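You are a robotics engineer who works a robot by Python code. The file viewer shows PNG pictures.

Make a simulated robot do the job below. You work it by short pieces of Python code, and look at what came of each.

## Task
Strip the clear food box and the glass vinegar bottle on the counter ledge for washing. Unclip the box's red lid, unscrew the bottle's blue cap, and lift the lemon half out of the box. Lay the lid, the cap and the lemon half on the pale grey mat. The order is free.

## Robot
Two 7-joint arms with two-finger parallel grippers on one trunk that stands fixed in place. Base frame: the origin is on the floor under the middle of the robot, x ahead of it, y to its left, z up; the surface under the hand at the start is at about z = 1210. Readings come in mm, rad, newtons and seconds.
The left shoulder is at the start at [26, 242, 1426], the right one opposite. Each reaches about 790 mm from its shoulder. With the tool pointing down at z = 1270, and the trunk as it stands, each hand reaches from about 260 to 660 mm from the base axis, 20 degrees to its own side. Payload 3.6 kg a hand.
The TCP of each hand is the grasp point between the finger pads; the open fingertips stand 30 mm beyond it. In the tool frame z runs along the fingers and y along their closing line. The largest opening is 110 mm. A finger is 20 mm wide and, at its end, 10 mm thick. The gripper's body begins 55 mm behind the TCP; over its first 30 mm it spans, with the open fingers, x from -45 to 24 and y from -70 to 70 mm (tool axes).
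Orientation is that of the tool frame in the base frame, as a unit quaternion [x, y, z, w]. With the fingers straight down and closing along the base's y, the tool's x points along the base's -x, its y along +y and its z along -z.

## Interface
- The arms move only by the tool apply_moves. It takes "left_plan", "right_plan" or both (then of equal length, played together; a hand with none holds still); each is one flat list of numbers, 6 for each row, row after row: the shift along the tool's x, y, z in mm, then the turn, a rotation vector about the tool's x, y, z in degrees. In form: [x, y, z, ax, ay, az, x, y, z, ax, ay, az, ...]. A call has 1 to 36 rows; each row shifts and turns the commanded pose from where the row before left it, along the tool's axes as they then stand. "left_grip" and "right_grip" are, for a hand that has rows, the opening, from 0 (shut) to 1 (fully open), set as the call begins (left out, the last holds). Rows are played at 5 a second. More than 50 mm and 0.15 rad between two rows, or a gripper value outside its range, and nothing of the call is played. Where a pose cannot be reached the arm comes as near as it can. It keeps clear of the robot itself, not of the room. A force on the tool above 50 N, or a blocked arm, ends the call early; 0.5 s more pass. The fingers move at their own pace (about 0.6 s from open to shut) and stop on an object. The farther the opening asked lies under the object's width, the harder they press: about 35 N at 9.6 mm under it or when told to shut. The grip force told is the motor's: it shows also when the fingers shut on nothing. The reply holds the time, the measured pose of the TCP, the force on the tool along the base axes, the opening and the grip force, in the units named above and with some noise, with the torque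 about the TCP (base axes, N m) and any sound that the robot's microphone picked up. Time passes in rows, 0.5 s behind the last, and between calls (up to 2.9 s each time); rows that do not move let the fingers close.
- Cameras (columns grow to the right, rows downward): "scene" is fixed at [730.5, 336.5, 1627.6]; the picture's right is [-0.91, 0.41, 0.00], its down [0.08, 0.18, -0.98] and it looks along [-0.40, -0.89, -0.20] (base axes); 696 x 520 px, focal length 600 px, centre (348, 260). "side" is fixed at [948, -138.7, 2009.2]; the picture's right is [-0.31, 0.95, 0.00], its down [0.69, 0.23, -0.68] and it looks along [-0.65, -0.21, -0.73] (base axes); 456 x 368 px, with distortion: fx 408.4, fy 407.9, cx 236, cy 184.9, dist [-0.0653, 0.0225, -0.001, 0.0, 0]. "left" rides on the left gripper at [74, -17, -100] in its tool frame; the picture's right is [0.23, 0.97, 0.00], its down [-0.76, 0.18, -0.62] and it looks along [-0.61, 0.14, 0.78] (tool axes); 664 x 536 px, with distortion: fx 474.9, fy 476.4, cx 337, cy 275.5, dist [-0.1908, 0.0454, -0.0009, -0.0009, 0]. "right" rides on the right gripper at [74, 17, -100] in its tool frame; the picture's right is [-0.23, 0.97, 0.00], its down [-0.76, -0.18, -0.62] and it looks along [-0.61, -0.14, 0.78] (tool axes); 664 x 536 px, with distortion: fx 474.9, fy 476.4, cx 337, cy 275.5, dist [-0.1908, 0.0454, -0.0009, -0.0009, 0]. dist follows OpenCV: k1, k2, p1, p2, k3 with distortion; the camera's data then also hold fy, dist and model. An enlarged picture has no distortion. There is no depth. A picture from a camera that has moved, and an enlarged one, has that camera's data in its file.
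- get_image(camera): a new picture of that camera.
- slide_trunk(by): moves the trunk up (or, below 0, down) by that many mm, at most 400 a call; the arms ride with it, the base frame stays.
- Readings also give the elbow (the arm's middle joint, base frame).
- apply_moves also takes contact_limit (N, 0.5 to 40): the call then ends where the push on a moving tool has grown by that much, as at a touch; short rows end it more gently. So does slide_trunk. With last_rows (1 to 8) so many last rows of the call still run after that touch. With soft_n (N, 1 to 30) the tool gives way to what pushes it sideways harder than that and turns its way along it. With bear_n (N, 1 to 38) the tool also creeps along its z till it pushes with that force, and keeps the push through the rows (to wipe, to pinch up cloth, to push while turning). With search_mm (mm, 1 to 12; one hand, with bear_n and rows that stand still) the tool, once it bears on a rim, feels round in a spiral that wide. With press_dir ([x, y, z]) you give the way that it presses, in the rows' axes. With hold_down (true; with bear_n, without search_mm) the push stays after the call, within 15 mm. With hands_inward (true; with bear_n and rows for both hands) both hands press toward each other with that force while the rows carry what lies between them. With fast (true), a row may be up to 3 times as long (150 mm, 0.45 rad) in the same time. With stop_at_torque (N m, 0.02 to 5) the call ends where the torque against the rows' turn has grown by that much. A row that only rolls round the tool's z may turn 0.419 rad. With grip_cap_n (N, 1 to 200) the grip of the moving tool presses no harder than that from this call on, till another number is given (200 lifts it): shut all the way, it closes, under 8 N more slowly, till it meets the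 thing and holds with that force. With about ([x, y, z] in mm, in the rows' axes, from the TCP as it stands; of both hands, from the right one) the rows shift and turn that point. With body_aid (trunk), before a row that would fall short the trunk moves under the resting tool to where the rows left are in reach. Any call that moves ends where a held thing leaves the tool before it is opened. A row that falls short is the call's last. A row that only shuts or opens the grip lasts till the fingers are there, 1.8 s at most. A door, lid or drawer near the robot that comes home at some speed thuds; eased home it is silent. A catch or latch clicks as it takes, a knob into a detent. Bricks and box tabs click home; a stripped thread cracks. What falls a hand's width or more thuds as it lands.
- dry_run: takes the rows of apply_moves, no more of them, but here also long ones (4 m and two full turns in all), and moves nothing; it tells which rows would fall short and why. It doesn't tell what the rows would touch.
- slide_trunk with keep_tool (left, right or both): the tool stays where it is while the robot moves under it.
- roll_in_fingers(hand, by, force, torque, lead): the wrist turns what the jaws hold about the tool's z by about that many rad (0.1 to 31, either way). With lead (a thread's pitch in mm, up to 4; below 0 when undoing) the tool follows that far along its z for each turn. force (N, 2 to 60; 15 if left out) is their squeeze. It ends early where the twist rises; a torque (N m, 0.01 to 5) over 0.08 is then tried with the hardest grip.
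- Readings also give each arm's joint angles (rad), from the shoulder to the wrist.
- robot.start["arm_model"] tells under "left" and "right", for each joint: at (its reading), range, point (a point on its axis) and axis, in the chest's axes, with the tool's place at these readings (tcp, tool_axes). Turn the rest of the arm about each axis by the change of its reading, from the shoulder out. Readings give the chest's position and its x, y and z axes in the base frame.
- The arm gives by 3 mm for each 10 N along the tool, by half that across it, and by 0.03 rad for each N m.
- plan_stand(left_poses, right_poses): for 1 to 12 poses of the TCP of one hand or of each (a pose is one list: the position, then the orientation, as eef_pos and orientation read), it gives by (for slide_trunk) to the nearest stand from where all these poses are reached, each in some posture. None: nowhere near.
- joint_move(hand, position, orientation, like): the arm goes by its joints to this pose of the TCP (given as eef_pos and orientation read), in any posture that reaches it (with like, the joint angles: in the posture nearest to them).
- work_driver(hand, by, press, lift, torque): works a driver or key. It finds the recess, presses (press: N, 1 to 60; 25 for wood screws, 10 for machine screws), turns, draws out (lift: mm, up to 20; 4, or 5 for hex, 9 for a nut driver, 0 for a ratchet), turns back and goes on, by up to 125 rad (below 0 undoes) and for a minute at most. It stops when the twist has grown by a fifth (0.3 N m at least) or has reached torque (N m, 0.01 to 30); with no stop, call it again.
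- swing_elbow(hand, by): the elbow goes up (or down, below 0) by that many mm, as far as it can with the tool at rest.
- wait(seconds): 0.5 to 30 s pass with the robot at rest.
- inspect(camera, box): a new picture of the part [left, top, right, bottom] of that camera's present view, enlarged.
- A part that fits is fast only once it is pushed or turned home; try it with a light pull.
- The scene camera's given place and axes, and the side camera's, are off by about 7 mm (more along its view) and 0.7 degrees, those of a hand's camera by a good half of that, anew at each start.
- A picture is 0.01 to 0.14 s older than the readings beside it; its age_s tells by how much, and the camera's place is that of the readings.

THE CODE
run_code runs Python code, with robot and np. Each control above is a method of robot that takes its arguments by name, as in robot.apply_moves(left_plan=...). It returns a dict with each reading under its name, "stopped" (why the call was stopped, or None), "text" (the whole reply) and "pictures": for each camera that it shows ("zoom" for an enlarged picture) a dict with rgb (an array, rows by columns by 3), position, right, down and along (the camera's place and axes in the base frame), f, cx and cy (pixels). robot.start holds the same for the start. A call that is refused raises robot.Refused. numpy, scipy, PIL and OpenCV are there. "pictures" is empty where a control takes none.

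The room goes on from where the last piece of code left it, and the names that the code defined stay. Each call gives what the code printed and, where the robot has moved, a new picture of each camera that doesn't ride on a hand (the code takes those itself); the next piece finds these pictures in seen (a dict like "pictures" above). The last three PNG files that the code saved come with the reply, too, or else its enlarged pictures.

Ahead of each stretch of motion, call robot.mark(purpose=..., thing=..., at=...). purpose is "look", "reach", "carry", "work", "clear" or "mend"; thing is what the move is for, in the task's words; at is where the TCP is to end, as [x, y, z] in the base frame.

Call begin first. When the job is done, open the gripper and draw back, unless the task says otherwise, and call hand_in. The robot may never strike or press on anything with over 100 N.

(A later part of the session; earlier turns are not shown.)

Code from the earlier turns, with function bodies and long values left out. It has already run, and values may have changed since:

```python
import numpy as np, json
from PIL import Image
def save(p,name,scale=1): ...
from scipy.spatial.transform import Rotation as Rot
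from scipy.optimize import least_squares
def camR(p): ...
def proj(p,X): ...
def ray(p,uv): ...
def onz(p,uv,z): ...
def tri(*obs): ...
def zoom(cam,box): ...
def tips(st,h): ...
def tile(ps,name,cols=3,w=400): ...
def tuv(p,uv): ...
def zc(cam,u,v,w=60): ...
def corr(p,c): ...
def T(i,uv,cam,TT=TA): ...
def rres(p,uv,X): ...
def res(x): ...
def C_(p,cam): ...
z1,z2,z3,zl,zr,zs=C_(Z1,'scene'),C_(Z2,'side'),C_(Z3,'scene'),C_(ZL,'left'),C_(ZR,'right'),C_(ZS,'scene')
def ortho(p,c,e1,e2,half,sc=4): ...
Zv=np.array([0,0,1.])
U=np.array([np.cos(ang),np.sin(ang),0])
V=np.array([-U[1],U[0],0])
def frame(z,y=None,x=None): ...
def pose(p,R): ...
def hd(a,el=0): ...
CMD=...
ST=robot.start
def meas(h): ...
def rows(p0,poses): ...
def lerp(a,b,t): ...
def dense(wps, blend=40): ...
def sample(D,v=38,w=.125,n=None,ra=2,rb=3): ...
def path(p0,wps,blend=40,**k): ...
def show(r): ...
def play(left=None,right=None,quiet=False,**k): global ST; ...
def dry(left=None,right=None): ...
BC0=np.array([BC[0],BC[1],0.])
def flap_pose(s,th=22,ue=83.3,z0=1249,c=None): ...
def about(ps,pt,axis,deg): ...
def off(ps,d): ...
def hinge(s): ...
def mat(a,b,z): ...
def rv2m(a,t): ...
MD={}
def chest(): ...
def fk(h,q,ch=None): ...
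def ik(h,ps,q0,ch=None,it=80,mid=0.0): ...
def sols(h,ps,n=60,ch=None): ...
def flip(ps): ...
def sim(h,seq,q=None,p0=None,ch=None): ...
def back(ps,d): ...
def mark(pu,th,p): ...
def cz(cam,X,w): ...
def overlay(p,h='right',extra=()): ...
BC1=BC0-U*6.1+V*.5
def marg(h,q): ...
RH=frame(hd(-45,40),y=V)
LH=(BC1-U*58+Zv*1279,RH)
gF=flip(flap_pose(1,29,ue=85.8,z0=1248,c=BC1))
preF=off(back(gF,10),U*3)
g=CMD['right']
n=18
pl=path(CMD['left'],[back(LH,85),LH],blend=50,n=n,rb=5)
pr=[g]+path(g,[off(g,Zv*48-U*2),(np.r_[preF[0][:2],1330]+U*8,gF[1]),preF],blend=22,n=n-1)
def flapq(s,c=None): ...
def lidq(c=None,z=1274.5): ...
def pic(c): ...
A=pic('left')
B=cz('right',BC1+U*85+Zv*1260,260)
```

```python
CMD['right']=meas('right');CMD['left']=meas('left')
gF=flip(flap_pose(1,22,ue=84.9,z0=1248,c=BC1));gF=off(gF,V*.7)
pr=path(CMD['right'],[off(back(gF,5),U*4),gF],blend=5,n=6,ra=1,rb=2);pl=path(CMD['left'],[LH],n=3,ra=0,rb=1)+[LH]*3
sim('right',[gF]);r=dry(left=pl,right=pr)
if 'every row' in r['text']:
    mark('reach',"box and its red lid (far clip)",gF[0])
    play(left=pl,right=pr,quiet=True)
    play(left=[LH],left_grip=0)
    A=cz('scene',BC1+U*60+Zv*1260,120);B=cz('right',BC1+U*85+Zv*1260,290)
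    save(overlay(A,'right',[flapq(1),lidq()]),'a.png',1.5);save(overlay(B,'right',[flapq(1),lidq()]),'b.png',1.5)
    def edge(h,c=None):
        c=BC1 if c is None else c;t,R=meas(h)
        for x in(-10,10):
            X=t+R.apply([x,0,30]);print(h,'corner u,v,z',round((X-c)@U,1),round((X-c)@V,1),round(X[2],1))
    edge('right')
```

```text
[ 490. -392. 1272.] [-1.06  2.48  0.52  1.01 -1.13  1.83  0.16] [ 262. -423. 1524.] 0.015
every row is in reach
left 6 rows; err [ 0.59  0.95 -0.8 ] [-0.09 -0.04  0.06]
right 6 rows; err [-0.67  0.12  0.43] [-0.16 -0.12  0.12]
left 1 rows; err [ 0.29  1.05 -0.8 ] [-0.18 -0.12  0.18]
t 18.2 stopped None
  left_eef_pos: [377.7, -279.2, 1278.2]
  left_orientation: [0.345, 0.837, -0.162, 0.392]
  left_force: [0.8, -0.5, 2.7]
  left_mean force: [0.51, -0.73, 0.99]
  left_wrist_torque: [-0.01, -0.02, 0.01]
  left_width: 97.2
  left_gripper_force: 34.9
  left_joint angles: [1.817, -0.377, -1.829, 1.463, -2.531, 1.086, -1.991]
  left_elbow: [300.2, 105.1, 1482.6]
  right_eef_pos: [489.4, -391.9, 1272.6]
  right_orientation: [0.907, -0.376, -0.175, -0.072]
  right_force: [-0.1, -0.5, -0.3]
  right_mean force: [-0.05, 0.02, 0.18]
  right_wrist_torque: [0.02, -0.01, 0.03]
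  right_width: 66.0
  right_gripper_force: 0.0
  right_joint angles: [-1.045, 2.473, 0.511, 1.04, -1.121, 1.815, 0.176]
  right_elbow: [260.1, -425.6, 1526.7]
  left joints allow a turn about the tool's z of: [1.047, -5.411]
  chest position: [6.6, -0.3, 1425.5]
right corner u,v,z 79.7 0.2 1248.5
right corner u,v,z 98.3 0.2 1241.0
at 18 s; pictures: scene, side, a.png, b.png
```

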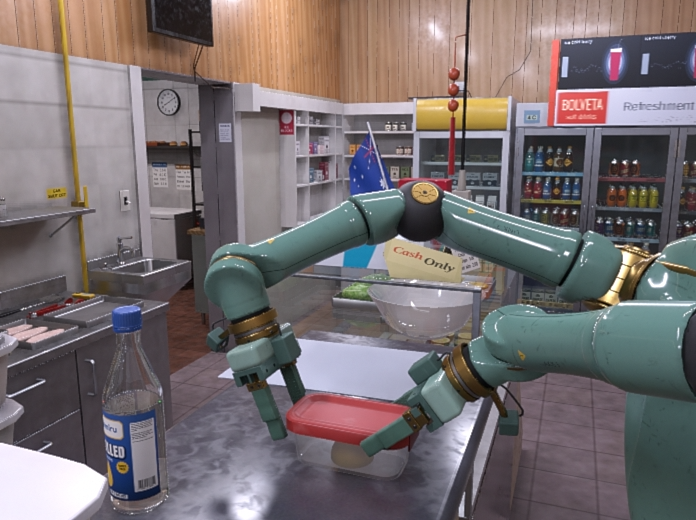

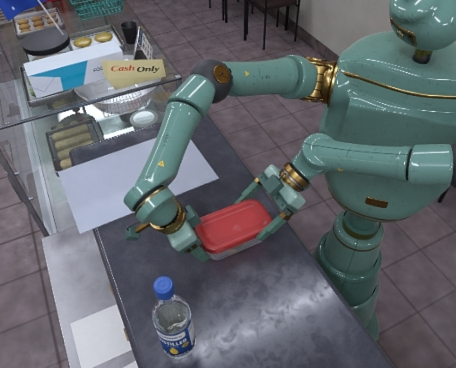

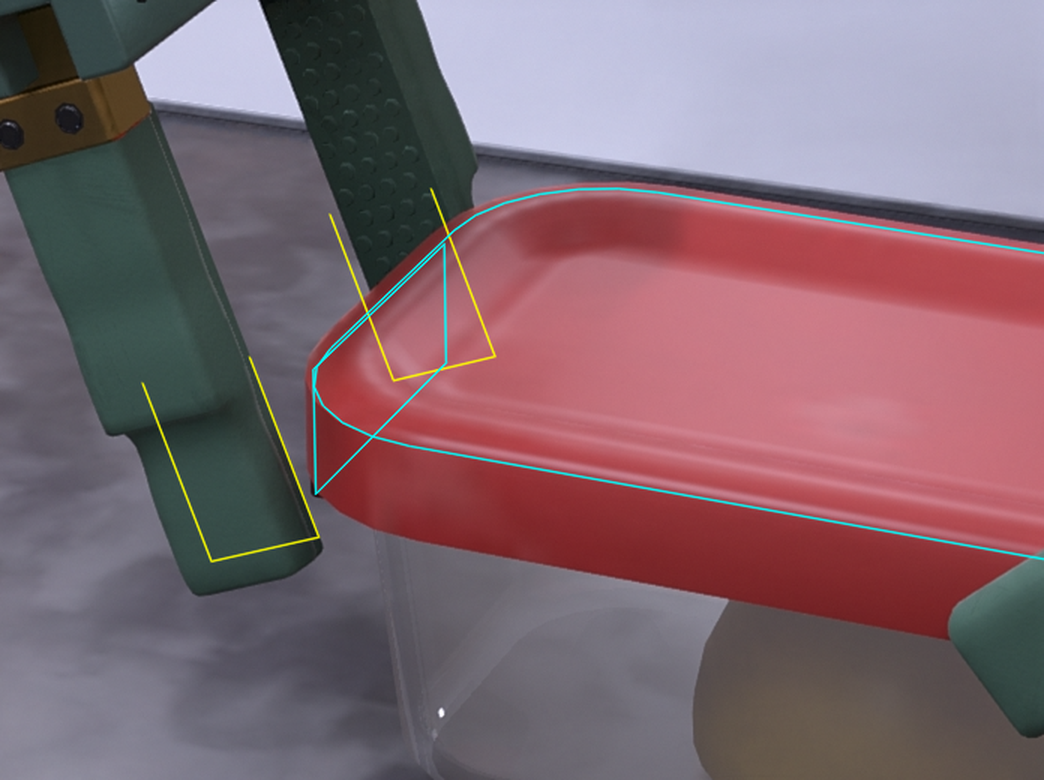

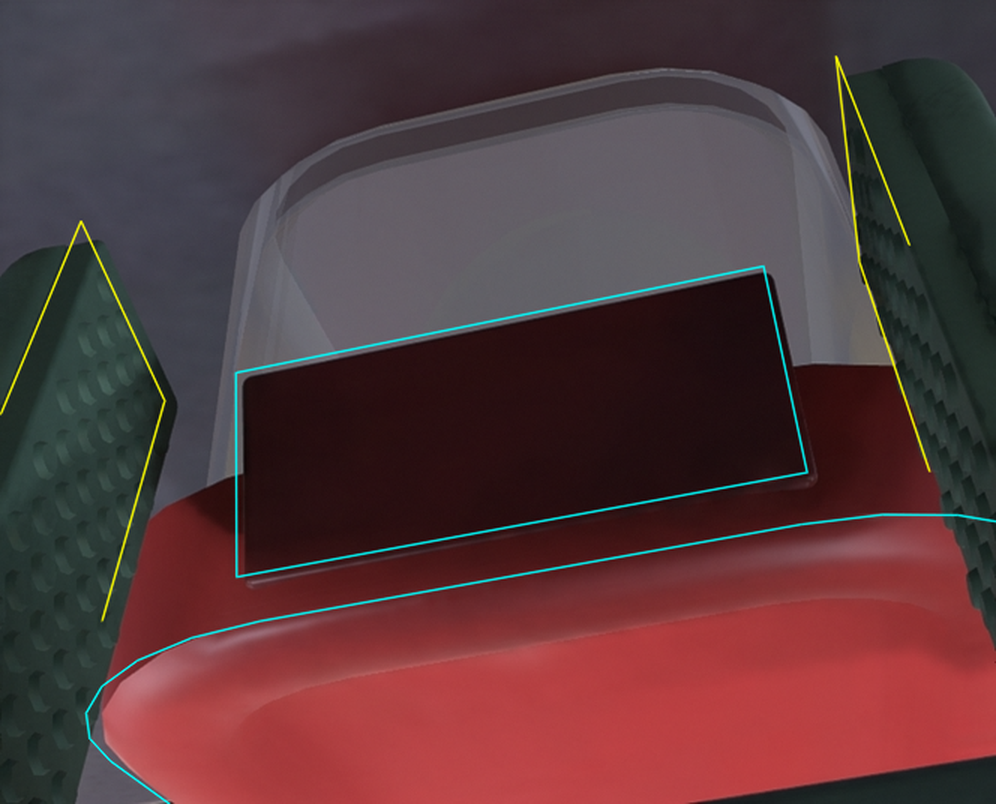

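```python
def brief(r):
    for h in('left','right'): print(h,r[h+'_eef_pos'],'F',r.get(h+'_mean force',r[h+'_force']),'T',r[h+'_wrist_torque'],'w',r[h+'_width'],r[h+'_gripper_force'])
    for l in r['text'].split('\n'):
        if not l.startswith(('left_','right_','chest','trunk','left joints','right joints')): print(' ',l)
CMD['right']=meas('right');g=CMD['right']
mark('work',"box's red lid (far clip)",g[0]+U*20+Zv*10)
brief(play(right=[g],right_grip=0,quiet=True))
if ST['right_width']>45:
    brief(play(right=[off(g,U*a+Zv*b) for a,b in[(1.5,0),(3.5,0.3),(6,.7),(8.5,1.2),(11,2),(13,2.8)]],quiet=True))
A=cz('scene',BC1+U*60+Zv*1260,120);B=cz('right',BC1+U*90+Zv*1260,290)
save(overlay(A,'right',[flapq(1),lidq()]),'a.png',1.3);save(B,'b.png',1.3)
```

```text
right 1 rows; err [-0.3 -0.1  0.2] [0. 0. 0.]
left [377.7, -279.2, 1278.2] F [1.72, -0.34, 2.11] T [0.0, 0.0, -0.03] w 97.2 35.1
right [489.1, -392.0, 1272.8] F [-0.99, 0.6, 0.14] T [-0.04, -0.03, 0.2] w 48.5 34.3
  t: 19.2
right 6 rows; err [-3.89  6.99 -1.8 ] [0.87 0.52 0.12]
left [381.4, -282.3, 1279.1] F [15.5, -16.6, 1.6] T [-0.2, -0.2, -0.08] w 97.2 35.2
right [494.7, -394.1, 1273.6] F [-16.2, 16.4, 0.9] T [0.11, 0.14, 0.01] w 48.5 35.2
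  t: 20.8
at 21 s; pictures: scene, side, a.png, b.png
```

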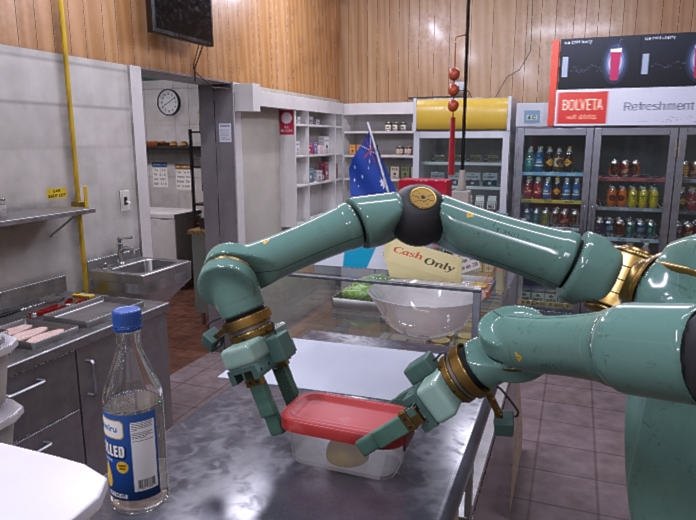

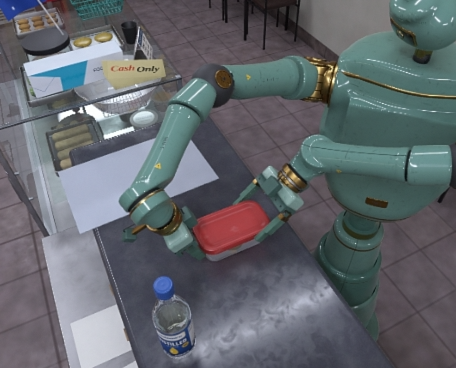

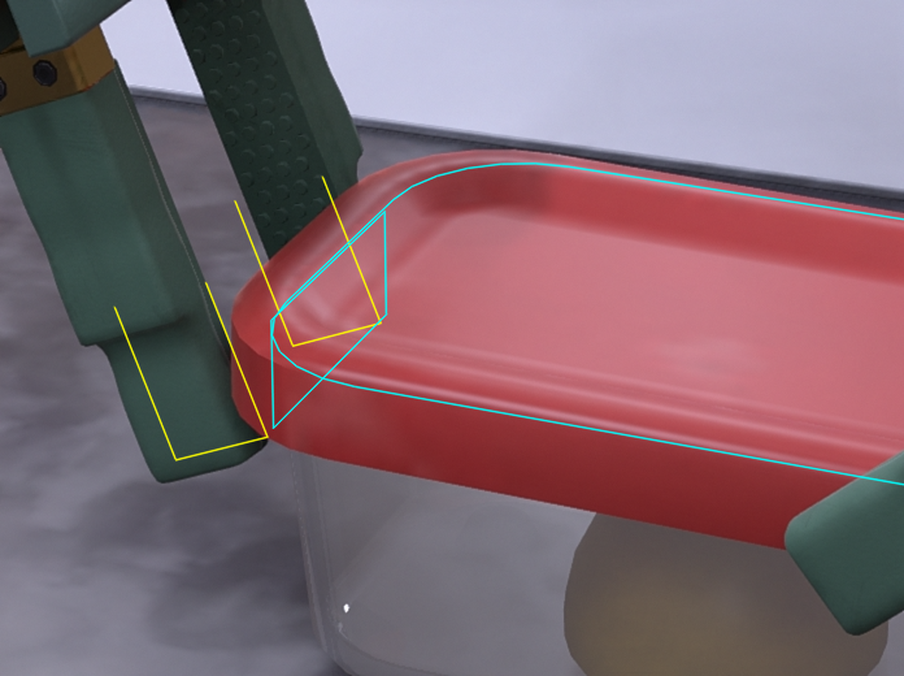

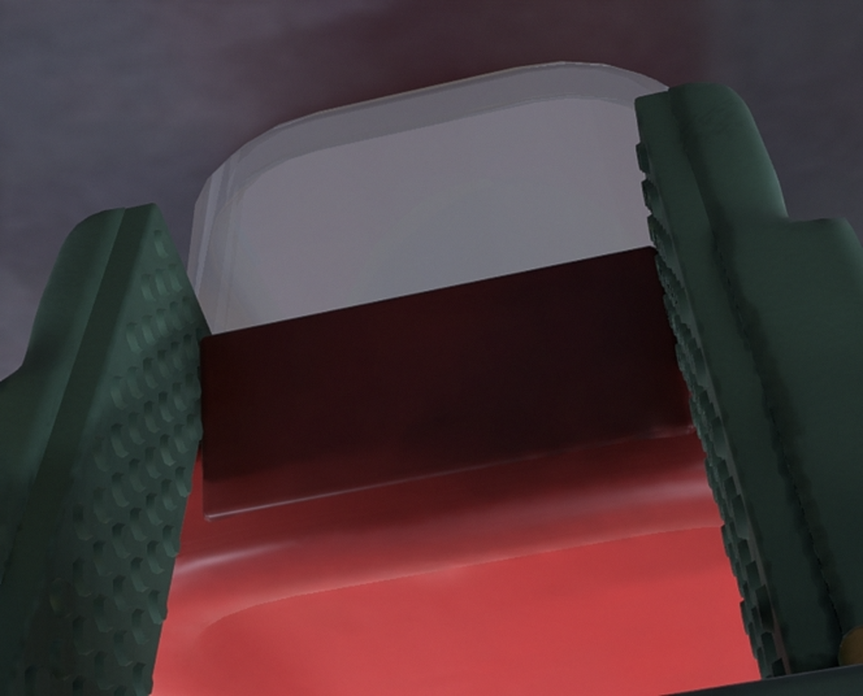

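```python
g=CMD['right'];hp=BC1+U*89+Zv*1271+(g[0]-meas('right')[0])
brief(play(right=[about(g,hp,-V,a) for a in(1.5,3.5,5.5,7)],quiet=True))
A=cz('scene',BC1+U*60+Zv*1260,120);B=cz('right',BC1+U*90+Zv*1260,290)
save(overlay(A,'right',[flapq(1),lidq()]),'a.png',1.3);save(B,'b.png',1.3)
```

```text
right 4 rows; err [-5.38  6.38 -1.08] [ 1.32  1.05 -0.03]
left [381.4, -282.6, 1279.2] F [14.8, -16.0, -0.3] T [-0.32, -0.27, -0.01] w 97.2 35.9
right [492.9, -394.4, 1276.3] F [-15.9, 15.6, 0.9] T [0.4, 0.44, 0.01] w 48.5 35.6
  t: 22.0
at 22 s; pictures: scene, side, a.png, b.png
```

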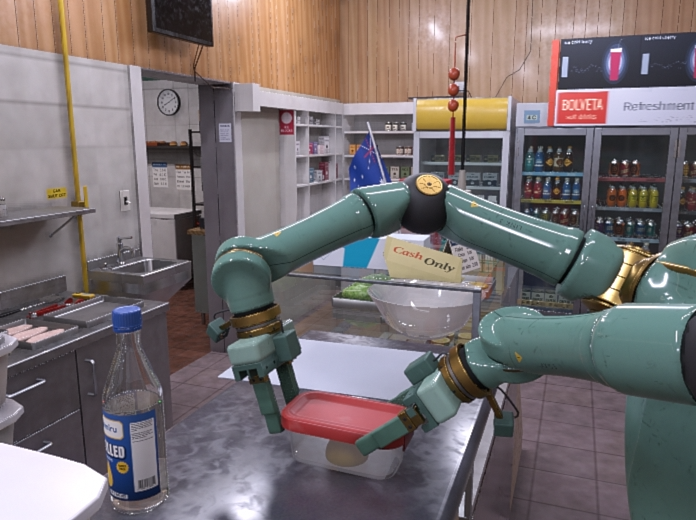

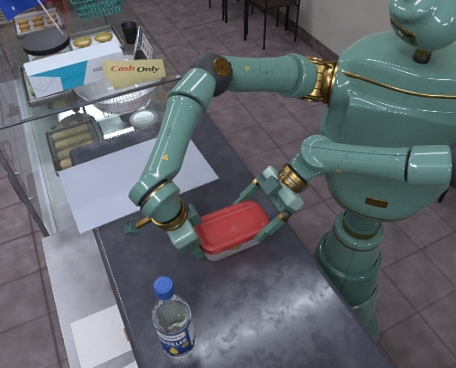

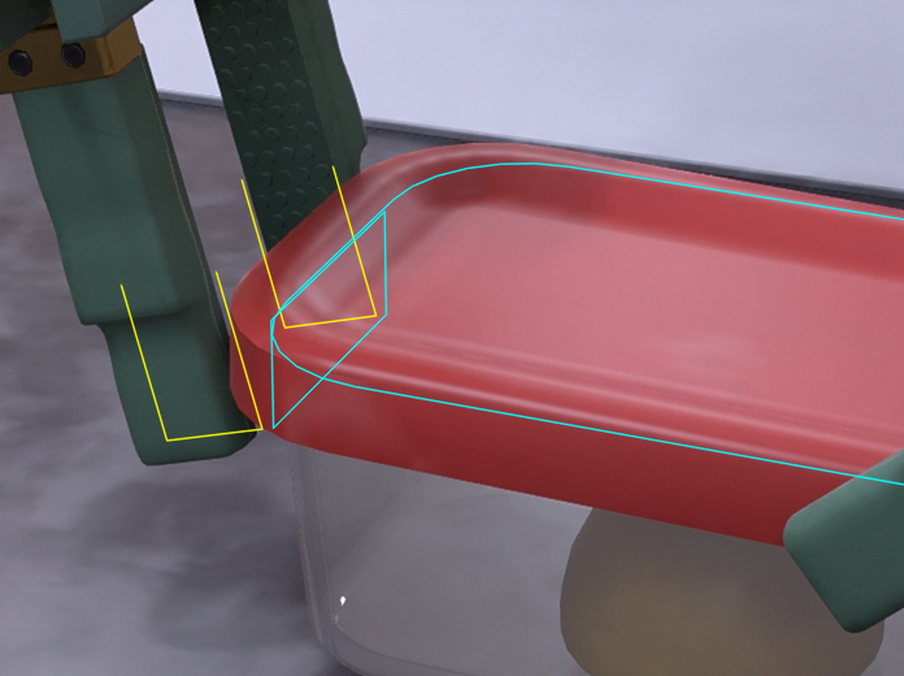

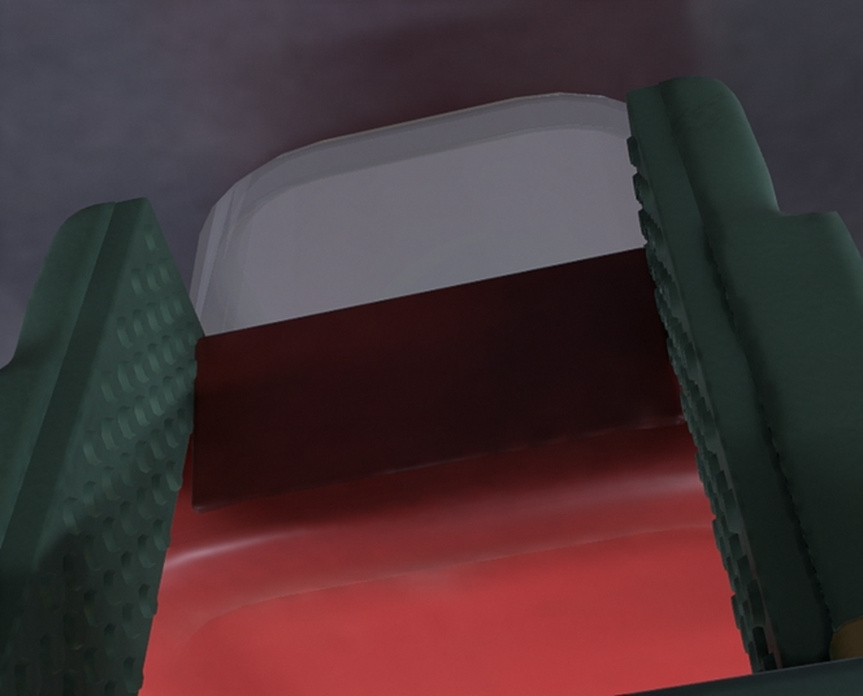

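```python
g=CMD['right'];hp=BC1+U*89.5+Zv*1272.5+(g[0]-meas('right')[0])
brief(play(right=[off(about(g,hp,-V,a),U*a*.5-Zv*a*.15) for a in(1.5,3.5,5.5,7)],quiet=True))
A=cz('scene',BC1+U*60+Zv*1260,120);B=cz('right',BC1+U*90+Zv*1260,290)
save(overlay(A,'right',[flapq(1),lidq()]),'a.png',1.3);save(B,'b.png',1.3)
```

```text
right 4 rows; err [-6.25  7.85 -0.62] [ 1.82  1.35 -0.34]
left [383.3, -283.0, 1278.2] F [20.1, -19.4, 1.1] T [-0.16, -0.18, -0.09] w 97.2 35.0
right [494.1, -395.0, 1277.5] F [-20.5, 21.5, 0.5] T [0.44, 0.53, -0.03] w 48.4 34.9
  t: 23.0
at 23 s; pictures: scene, side, a.png, b.png
```

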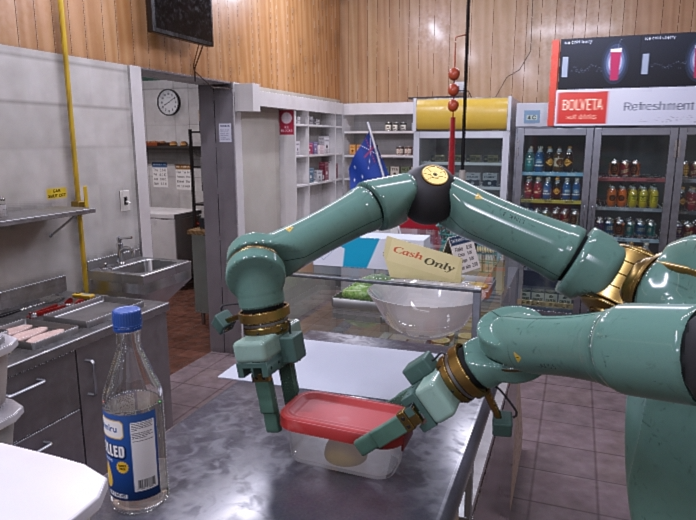

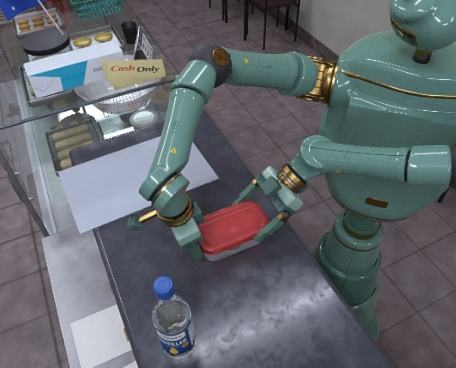

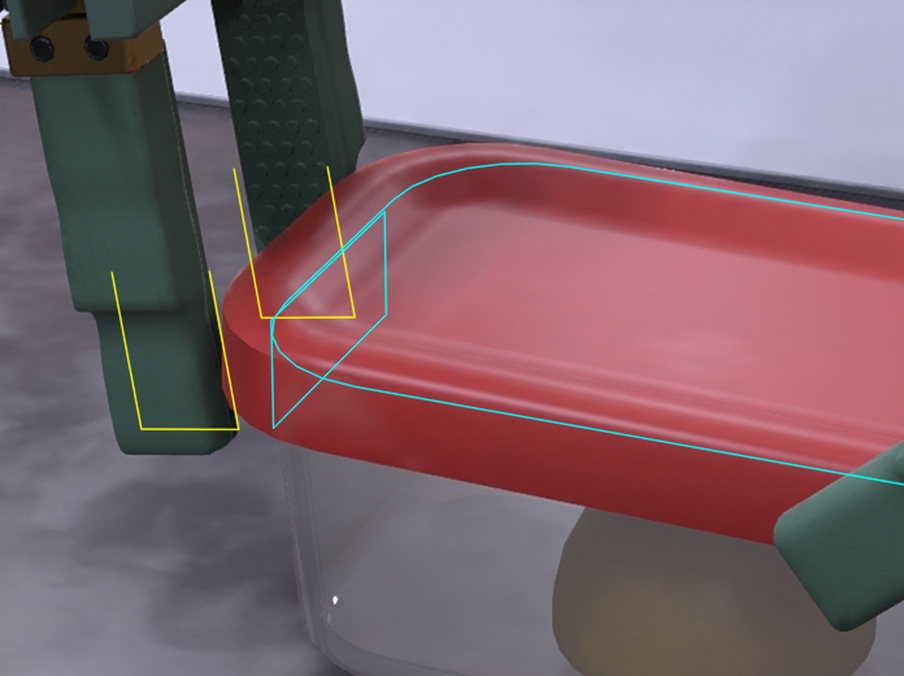

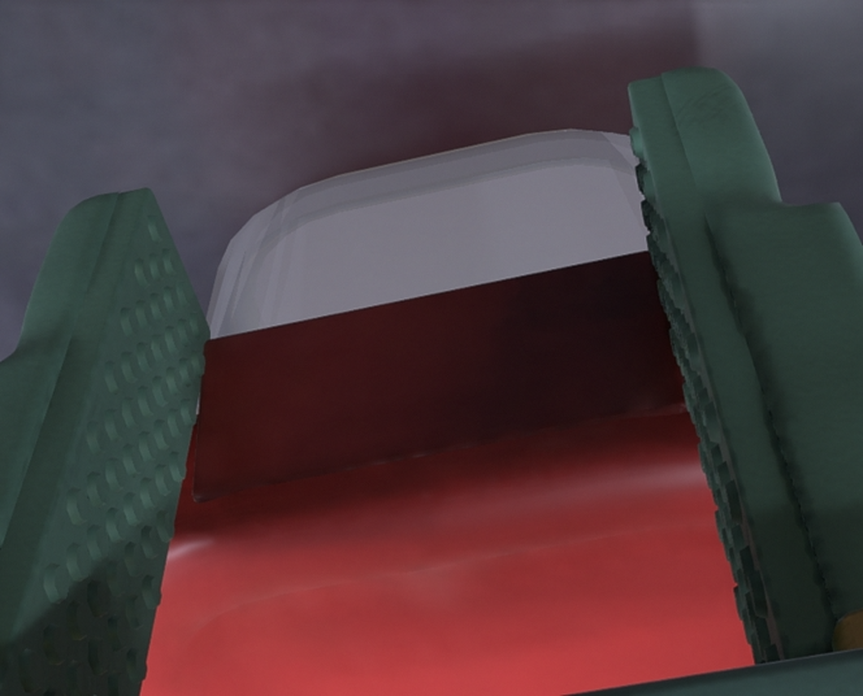

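```python
def flap3d(p,c4):
    # c4: bottom-left,bottom-right,top-right,top-left pixels
    def model(x):
        Q=Rot.from_rotvec(Zv*x[4])*Rot.from_rotvec(-V*x[3])
        return np.array([x[:3]+Q.apply(V*v-Zv*l) for v,l in[(24.2,20.8),(-24.2,20.8),(-24.2,0),(24.2,0)]])
    s=least_squares(lambda x:(proj(p,model(x))-np.array(c4)).ravel(),np.r_[BC1+U*90+Zv*1272,0,0]);return s.x,s.fun,model(s.x)
x,f,M=flap3d(B,np.array([(206,339),(649,251),(684,406),(194,500)])/1.3)
print((x[:3]-BC1)@U,(x[:3]-BC1)@V,x[2],np.degrees(x[3:]),f)
t,R=meas('right');print(R.inv().apply(M-t))
save(cz('right',M[0]*.5+M[3]*.5,130),'a.png',1.3);save(cz('right',M[1]*.5+M[2]*.5,130),'b.png',1.3);save(pic('left'),'c.png',1.5)
```

```text
91.26573017288776 0.47219786484034937 1274.4087029536247 [2.79 0.34] [-0.61  1.3   0.57 -0.93 -0.37  0.92  0.4  -1.26]
[[ -9.27 -23.11  26.  ]
 [ -8.71  25.29  25.66]
 [-13.34  25.2    5.39]
 [-13.9  -23.19   5.72]]
at 23 s; pictures: a.png, b.png, c.png
```

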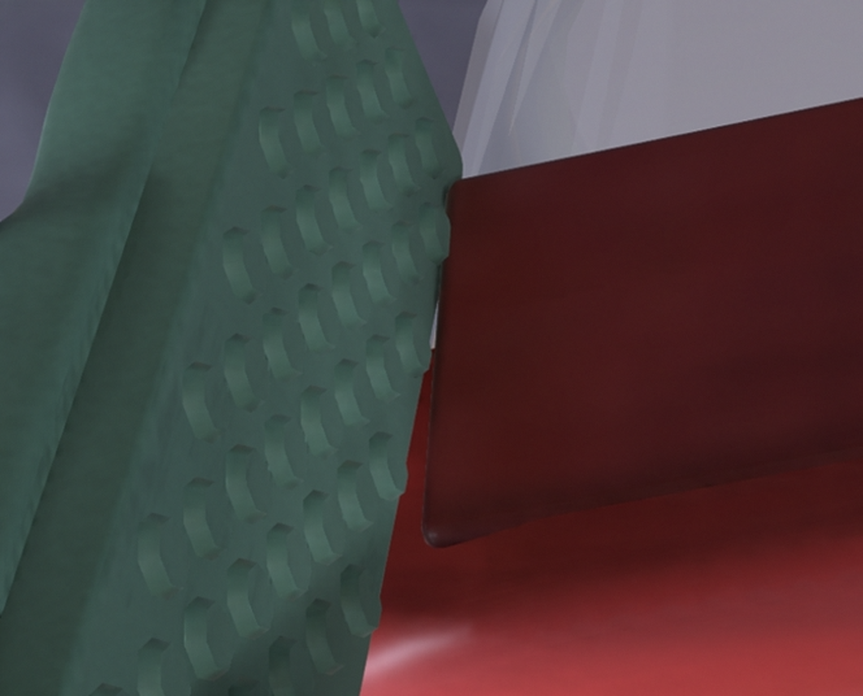

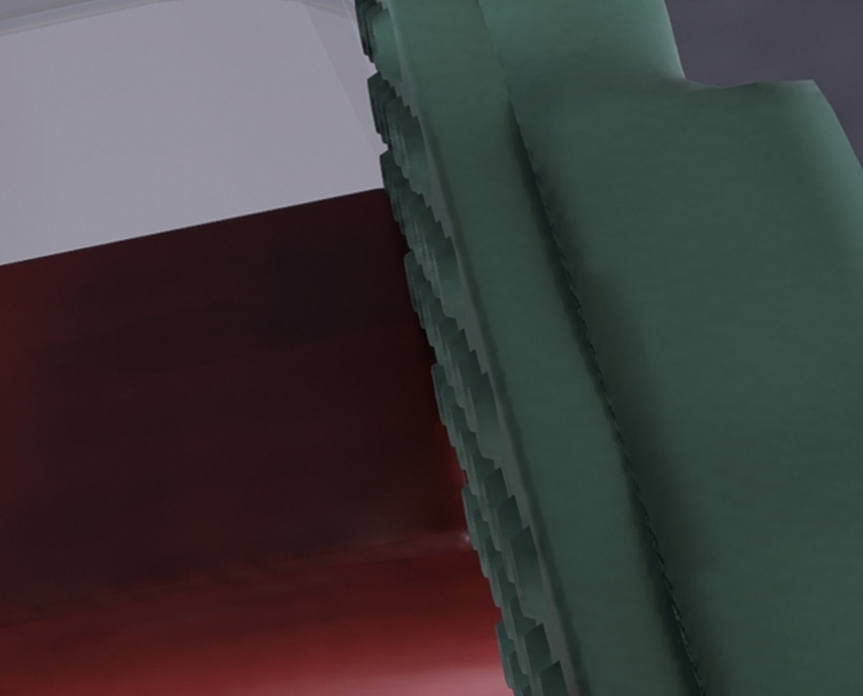

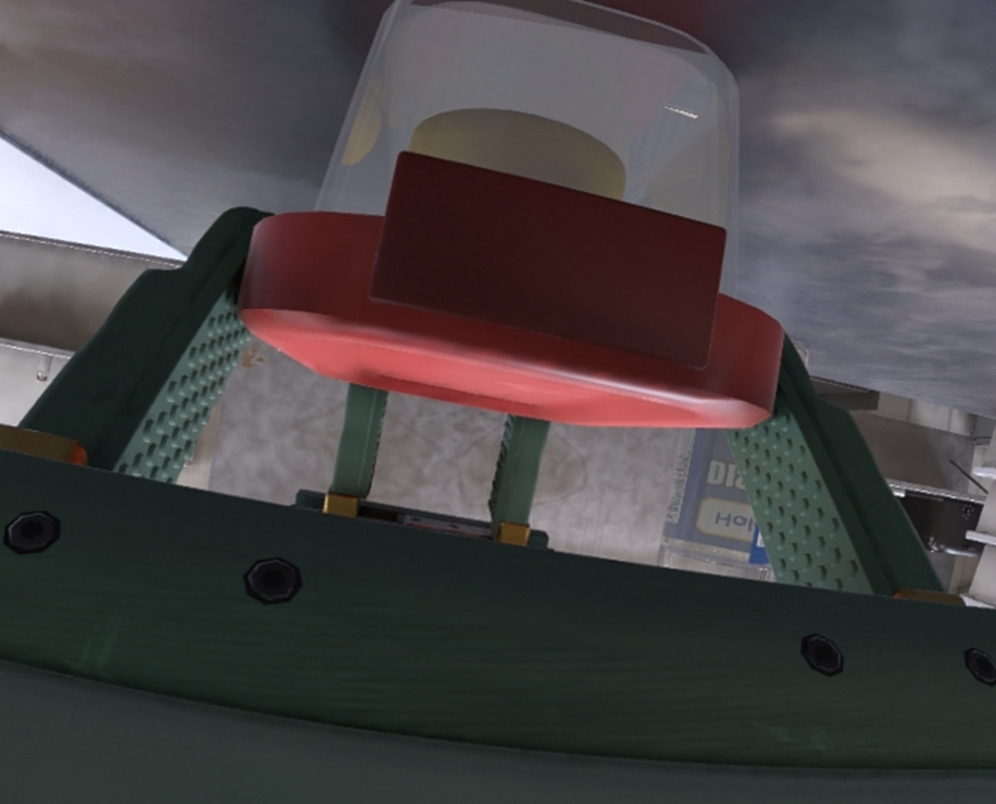

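```python
K0=C_(zoom('right',[170,60,460,294]),'right');KL0=pic('left')
g=CMD['right'];m=meas('right')
tgt=(m[0]-U*6.7,m[1]);tgt=about(tgt,BC1+U*84+Zv*1256,V,1.0);tgt=off(tgt,-Zv*1.5)
mark('mend',"box's red lid (far clip)",tgt[0])
brief(play(right=path(g,[tgt],n=4,ra=1,rb=1),quiet=True))
K1=C_(zoom('right',[170,60,460,294]),'right')
save(K0,'a.png',1.5);save(K1,'b.png',1.5)
Image.fromarray(np.clip(128+3*(K0['rgb'].astype(int)-K1['rgb']),0,255).astype(np.uint8)).resize((996,804)).save('c.png')
```

```text
right 4 rows; err [-0.73  1.83  0.36] [-0.06 -0.11  0.21]
left [376.8, -279.5, 1278.5] F [2.0, 1.1, 2.2] T [0.0, -0.06, 0.09] w 97.2 34.8
right [488.9, -388.7, 1276.1] F [-2.8, -1.4, -1.6] T [-0.2, -0.05, 0.36] w 48.4 34.6
  t: 24.2
at 24 s; pictures: scene, side, a.png, b.png, c.png
```

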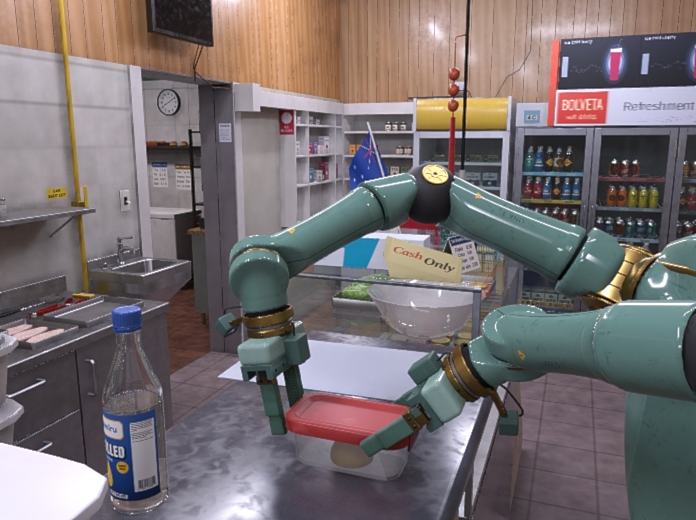

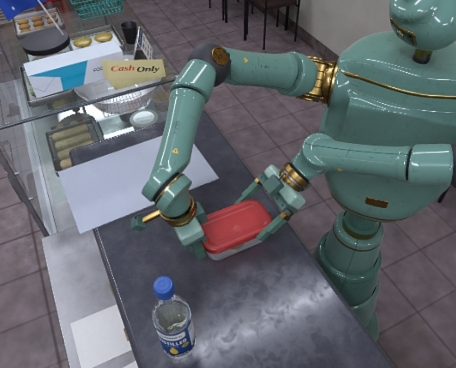

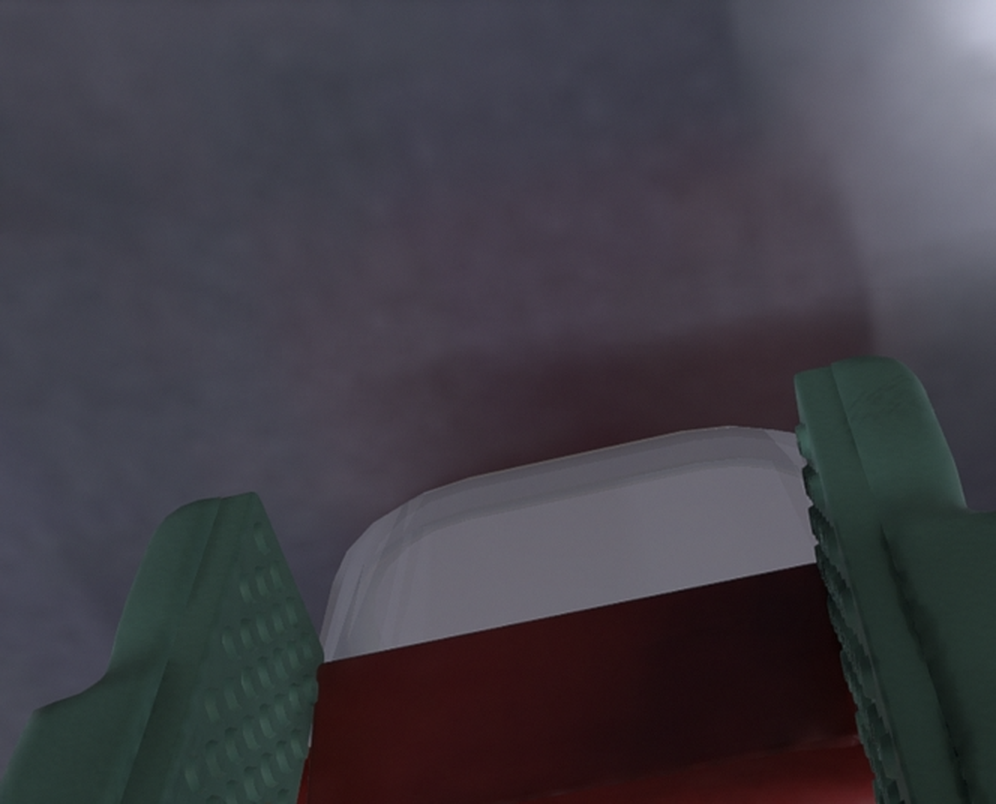

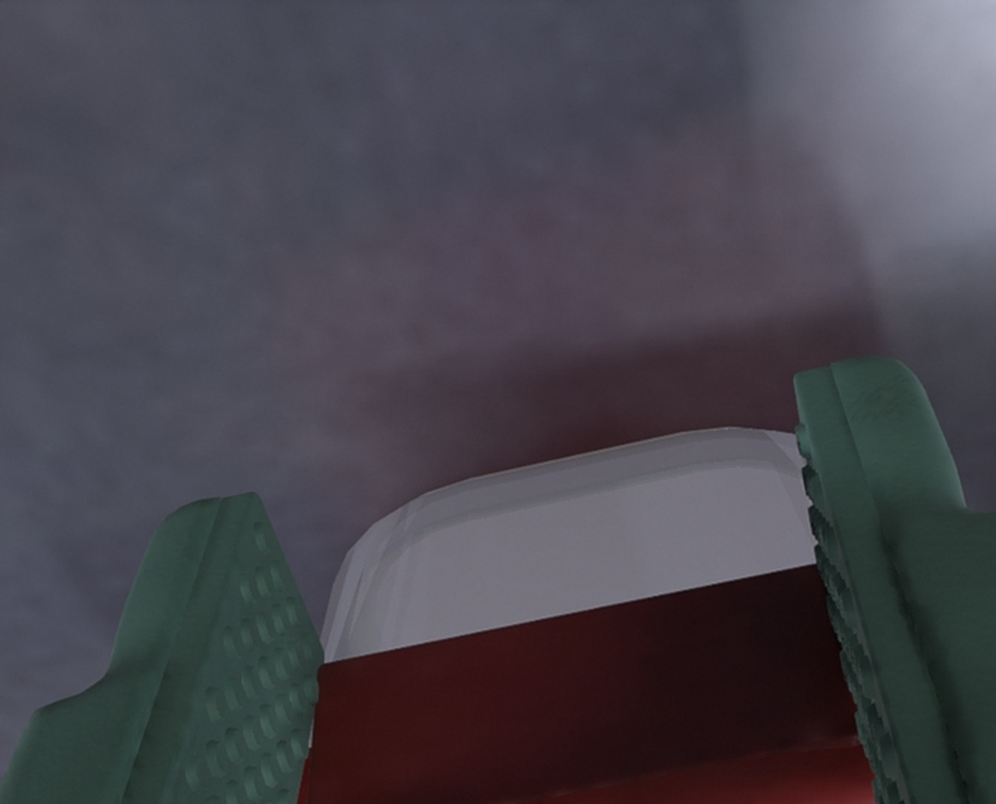

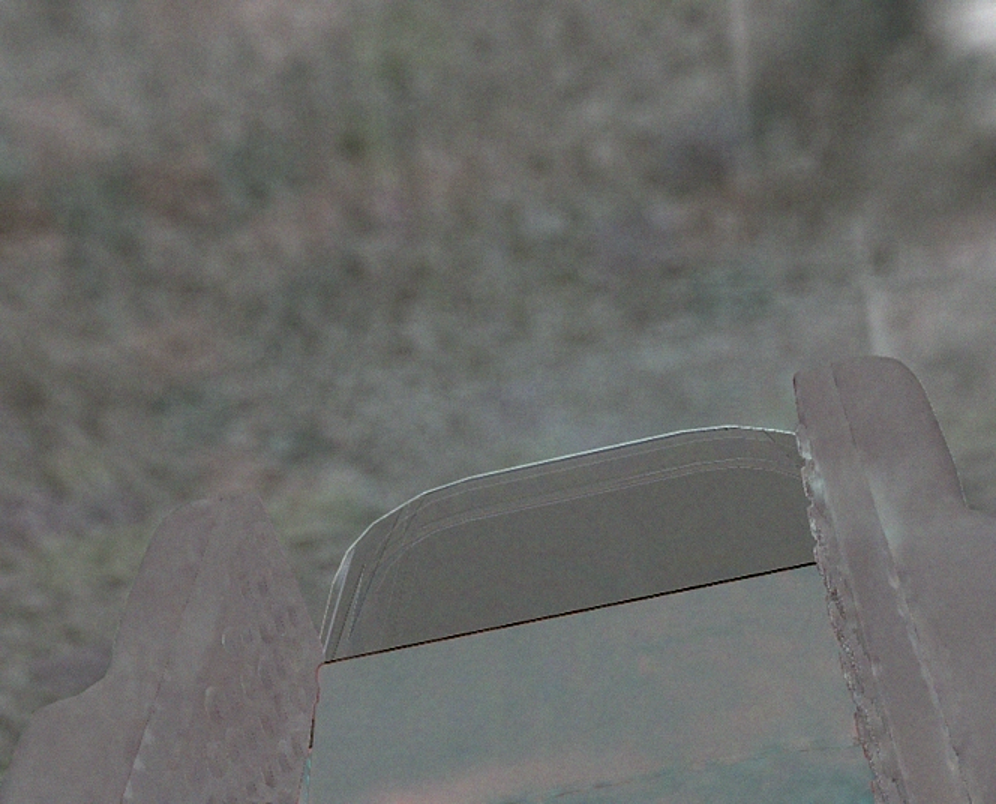

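```python
def rr(c,a,b,r,z): return [c+U*(su*(a-r)+r*np.cos(t))+V*(sv*(b-r)+r*np.sin(t))+Zv*z for k,(su,sv) in enumerate([(1,1),(-1,1),(-1,-1),(1,-1)]) for t in np.linspace(k*np.pi/2,(k+1)*np.pi/2,7)]
BC2=BC1+V*.3
body=lambda c:[rr(c,71,37,20,1210.5),rr(c,74.5,40.5,21,1238),rr(c,77,43,22,1259)]
save(overlay(z1,extra=body(BC0)),'a.png',1.6);save(overlay(pic('left'),'left',extra=body(BC2+Zv*2.3)+[flapq(-1,BC2+Zv*2.3)]),'b.png',1.5)
CMD['right']=meas('right');CMD['left']=meas('left')
def lbody(el,zlow=1215.5):
    e=np.radians(el);zt=hd(-45,el);n=U*np.sin(e)+Zv*np.cos(e);L=(1257-20*np.cos(e)-zlow)/np.sin(e)
    return (BC2-U*78+Zv*1257+zt*(L-30)-10*n,frame(zt,y=V))
def rlid(th,u=-54,ztip=1258.5):
    zt=hd(135,90-th);ax=BC2+U*u+Zv*1267;tip=ax+zt*(1267-ztip)/-zt[2]
    return (tip-30*zt,frame(zt,y=-V))
g=CMD['right']
for el in(35,30):
    LB=lbody(el);RL=rlid(12);print(el,(LB[0]-BC2)@U,LB[0][2]);sim('left',[LB])
    dry(left=[LB,LB,LB],right=[off(g,Zv*10),RL,off(RL,Zv*20)])
```

```text
35 -72.43959059778341 1240.8988135334214
[ 367. -270. 1241.] [ 1.78 -0.38 -1.95  1.55 -2.77  1.08 -1.73] [ 303.  101. 1468.] 0.0
every row is in reach
30 -67.1006535994248 1239.1602540378444
[ 371. -274. 1239.] [ 1.8  -0.38 -1.99  1.55 -2.84  1.04 -1.64] [ 302.  101. 1472.] 0.04
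left hand would fall short: row 1, 2 (row 1: joint 2, 5 at its end (1 is at the shoulder); short by 3.0 mm and 0.017 rad; another posture of the arm reaches the last pose; with body_aid the robot looks for a place from which the rows are in reach)
at 24 s; pictures: scene, side, a.png, b.png
```

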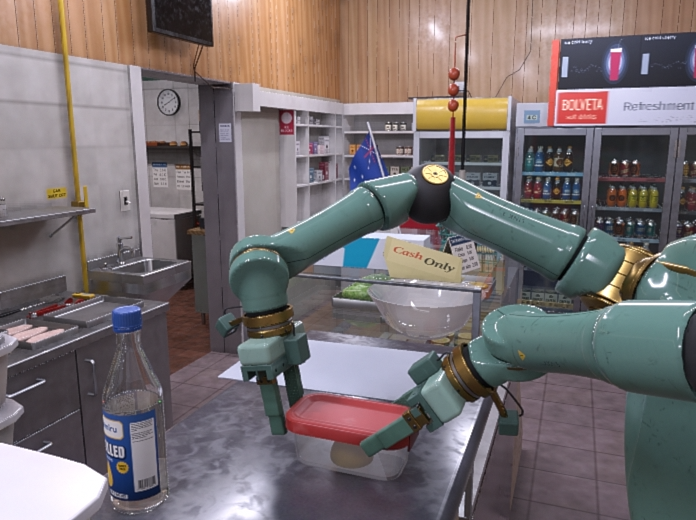

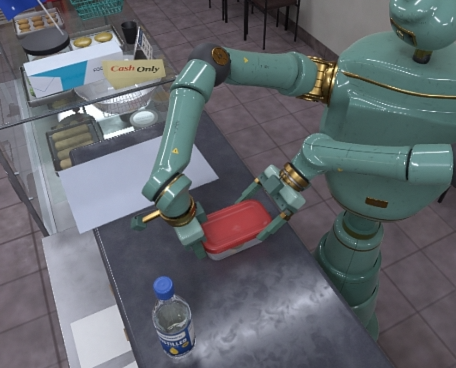

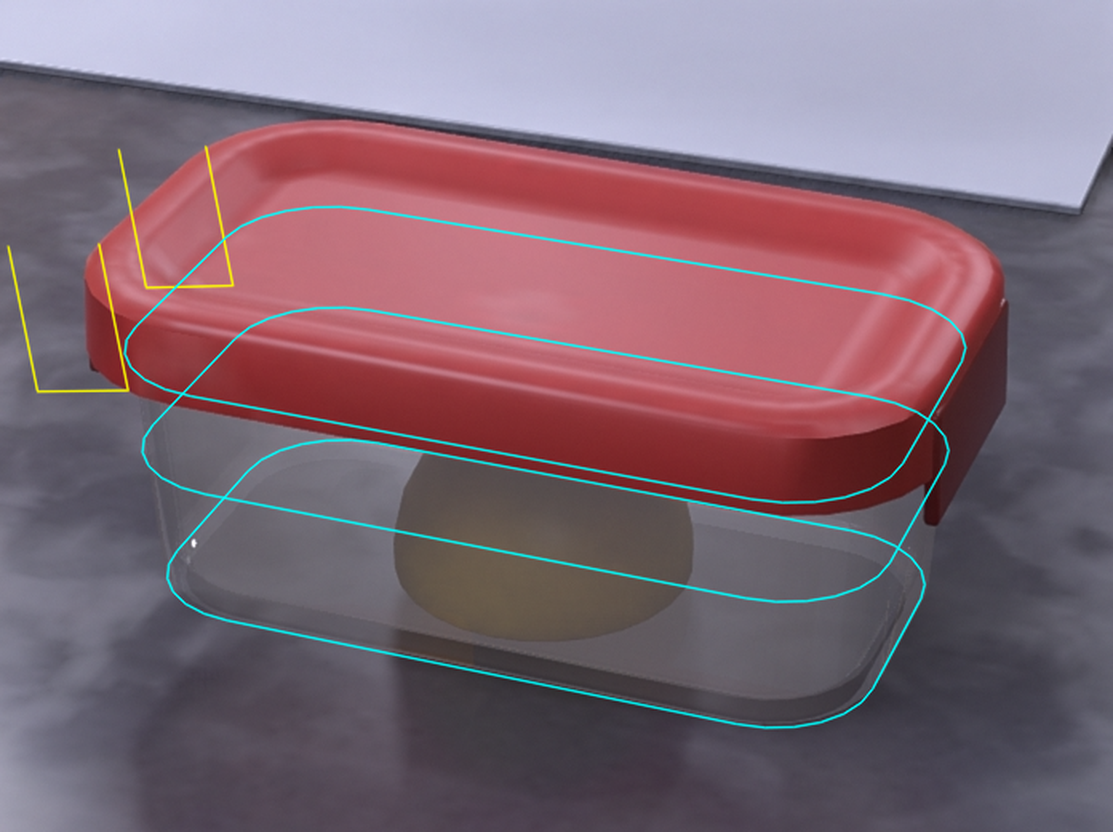

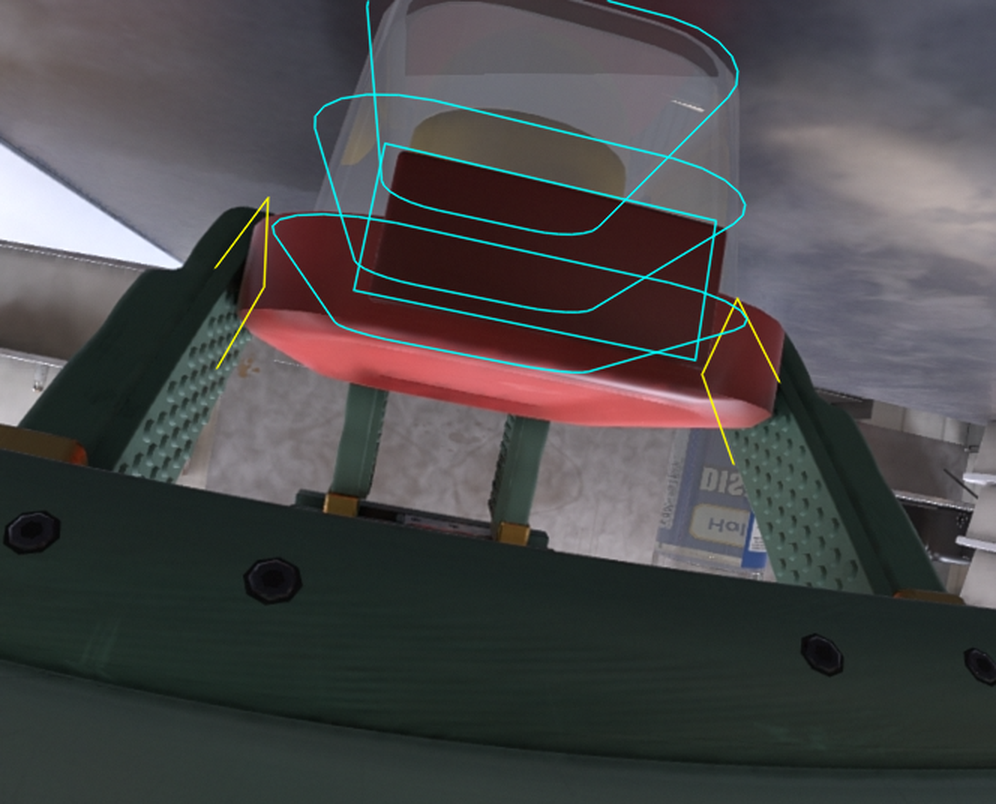

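```python
LB=lbody(36);RL=rlid(11);g=CMD['right'];l=CMD['left']
pr=[g]+path(g,[off(g,Zv*22-U*8),off(RL,Zv*20+U*15),RL],blend=30,n=10)
pl=[l]+path(l,[LB],n=6)+[LB]*4
r=dry(left=pl,right=pr)
if 'every row' in r['text']:
    mark('mend',"box and its red lid",RL[0])
    brief(play(left=pl,right=pr,left_grip=1,right_grip=1,quiet=True))
    edge('left',BC2);edge('right',BC2)
    A=cz('scene',BC2-U*40+Zv*1255,150)
    save(overlay(overlay(A,'right',[lidq(BC2)]),'left'),'a.png',1.5);save(pic('left'),'b.png',1.3)
```

```text
every row is in reach
left 11 rows; err [-1.41  0.32  0.78] [-0.08  0.13 -0.37]
right 11 rows; err [2.07 0.34 0.85] [ 0.33 -0.05 -0.68]
left [365.4, -268.9, 1242.0] F [-0.7, 0.7, 0.3] T [-0.02, -0.03, 0.0] w 110.2 0.1
right [385.4, -285.4, 1288.8] F [-0.7, 0.2, 0.5] T [0.0, 0.0, 0.0] w 109.9 0.1
  t: 27.2
left corner u,v,z -44.4 -1.0 1232.4
left corner u,v,z -56.1 -1.0 1216.3
right corner u,v,z -64.3 2.0 1261.3
right corner u,v,z -44.7 1.8 1257.4
at 27 s; pictures: scene, side, a.png, b.png
```

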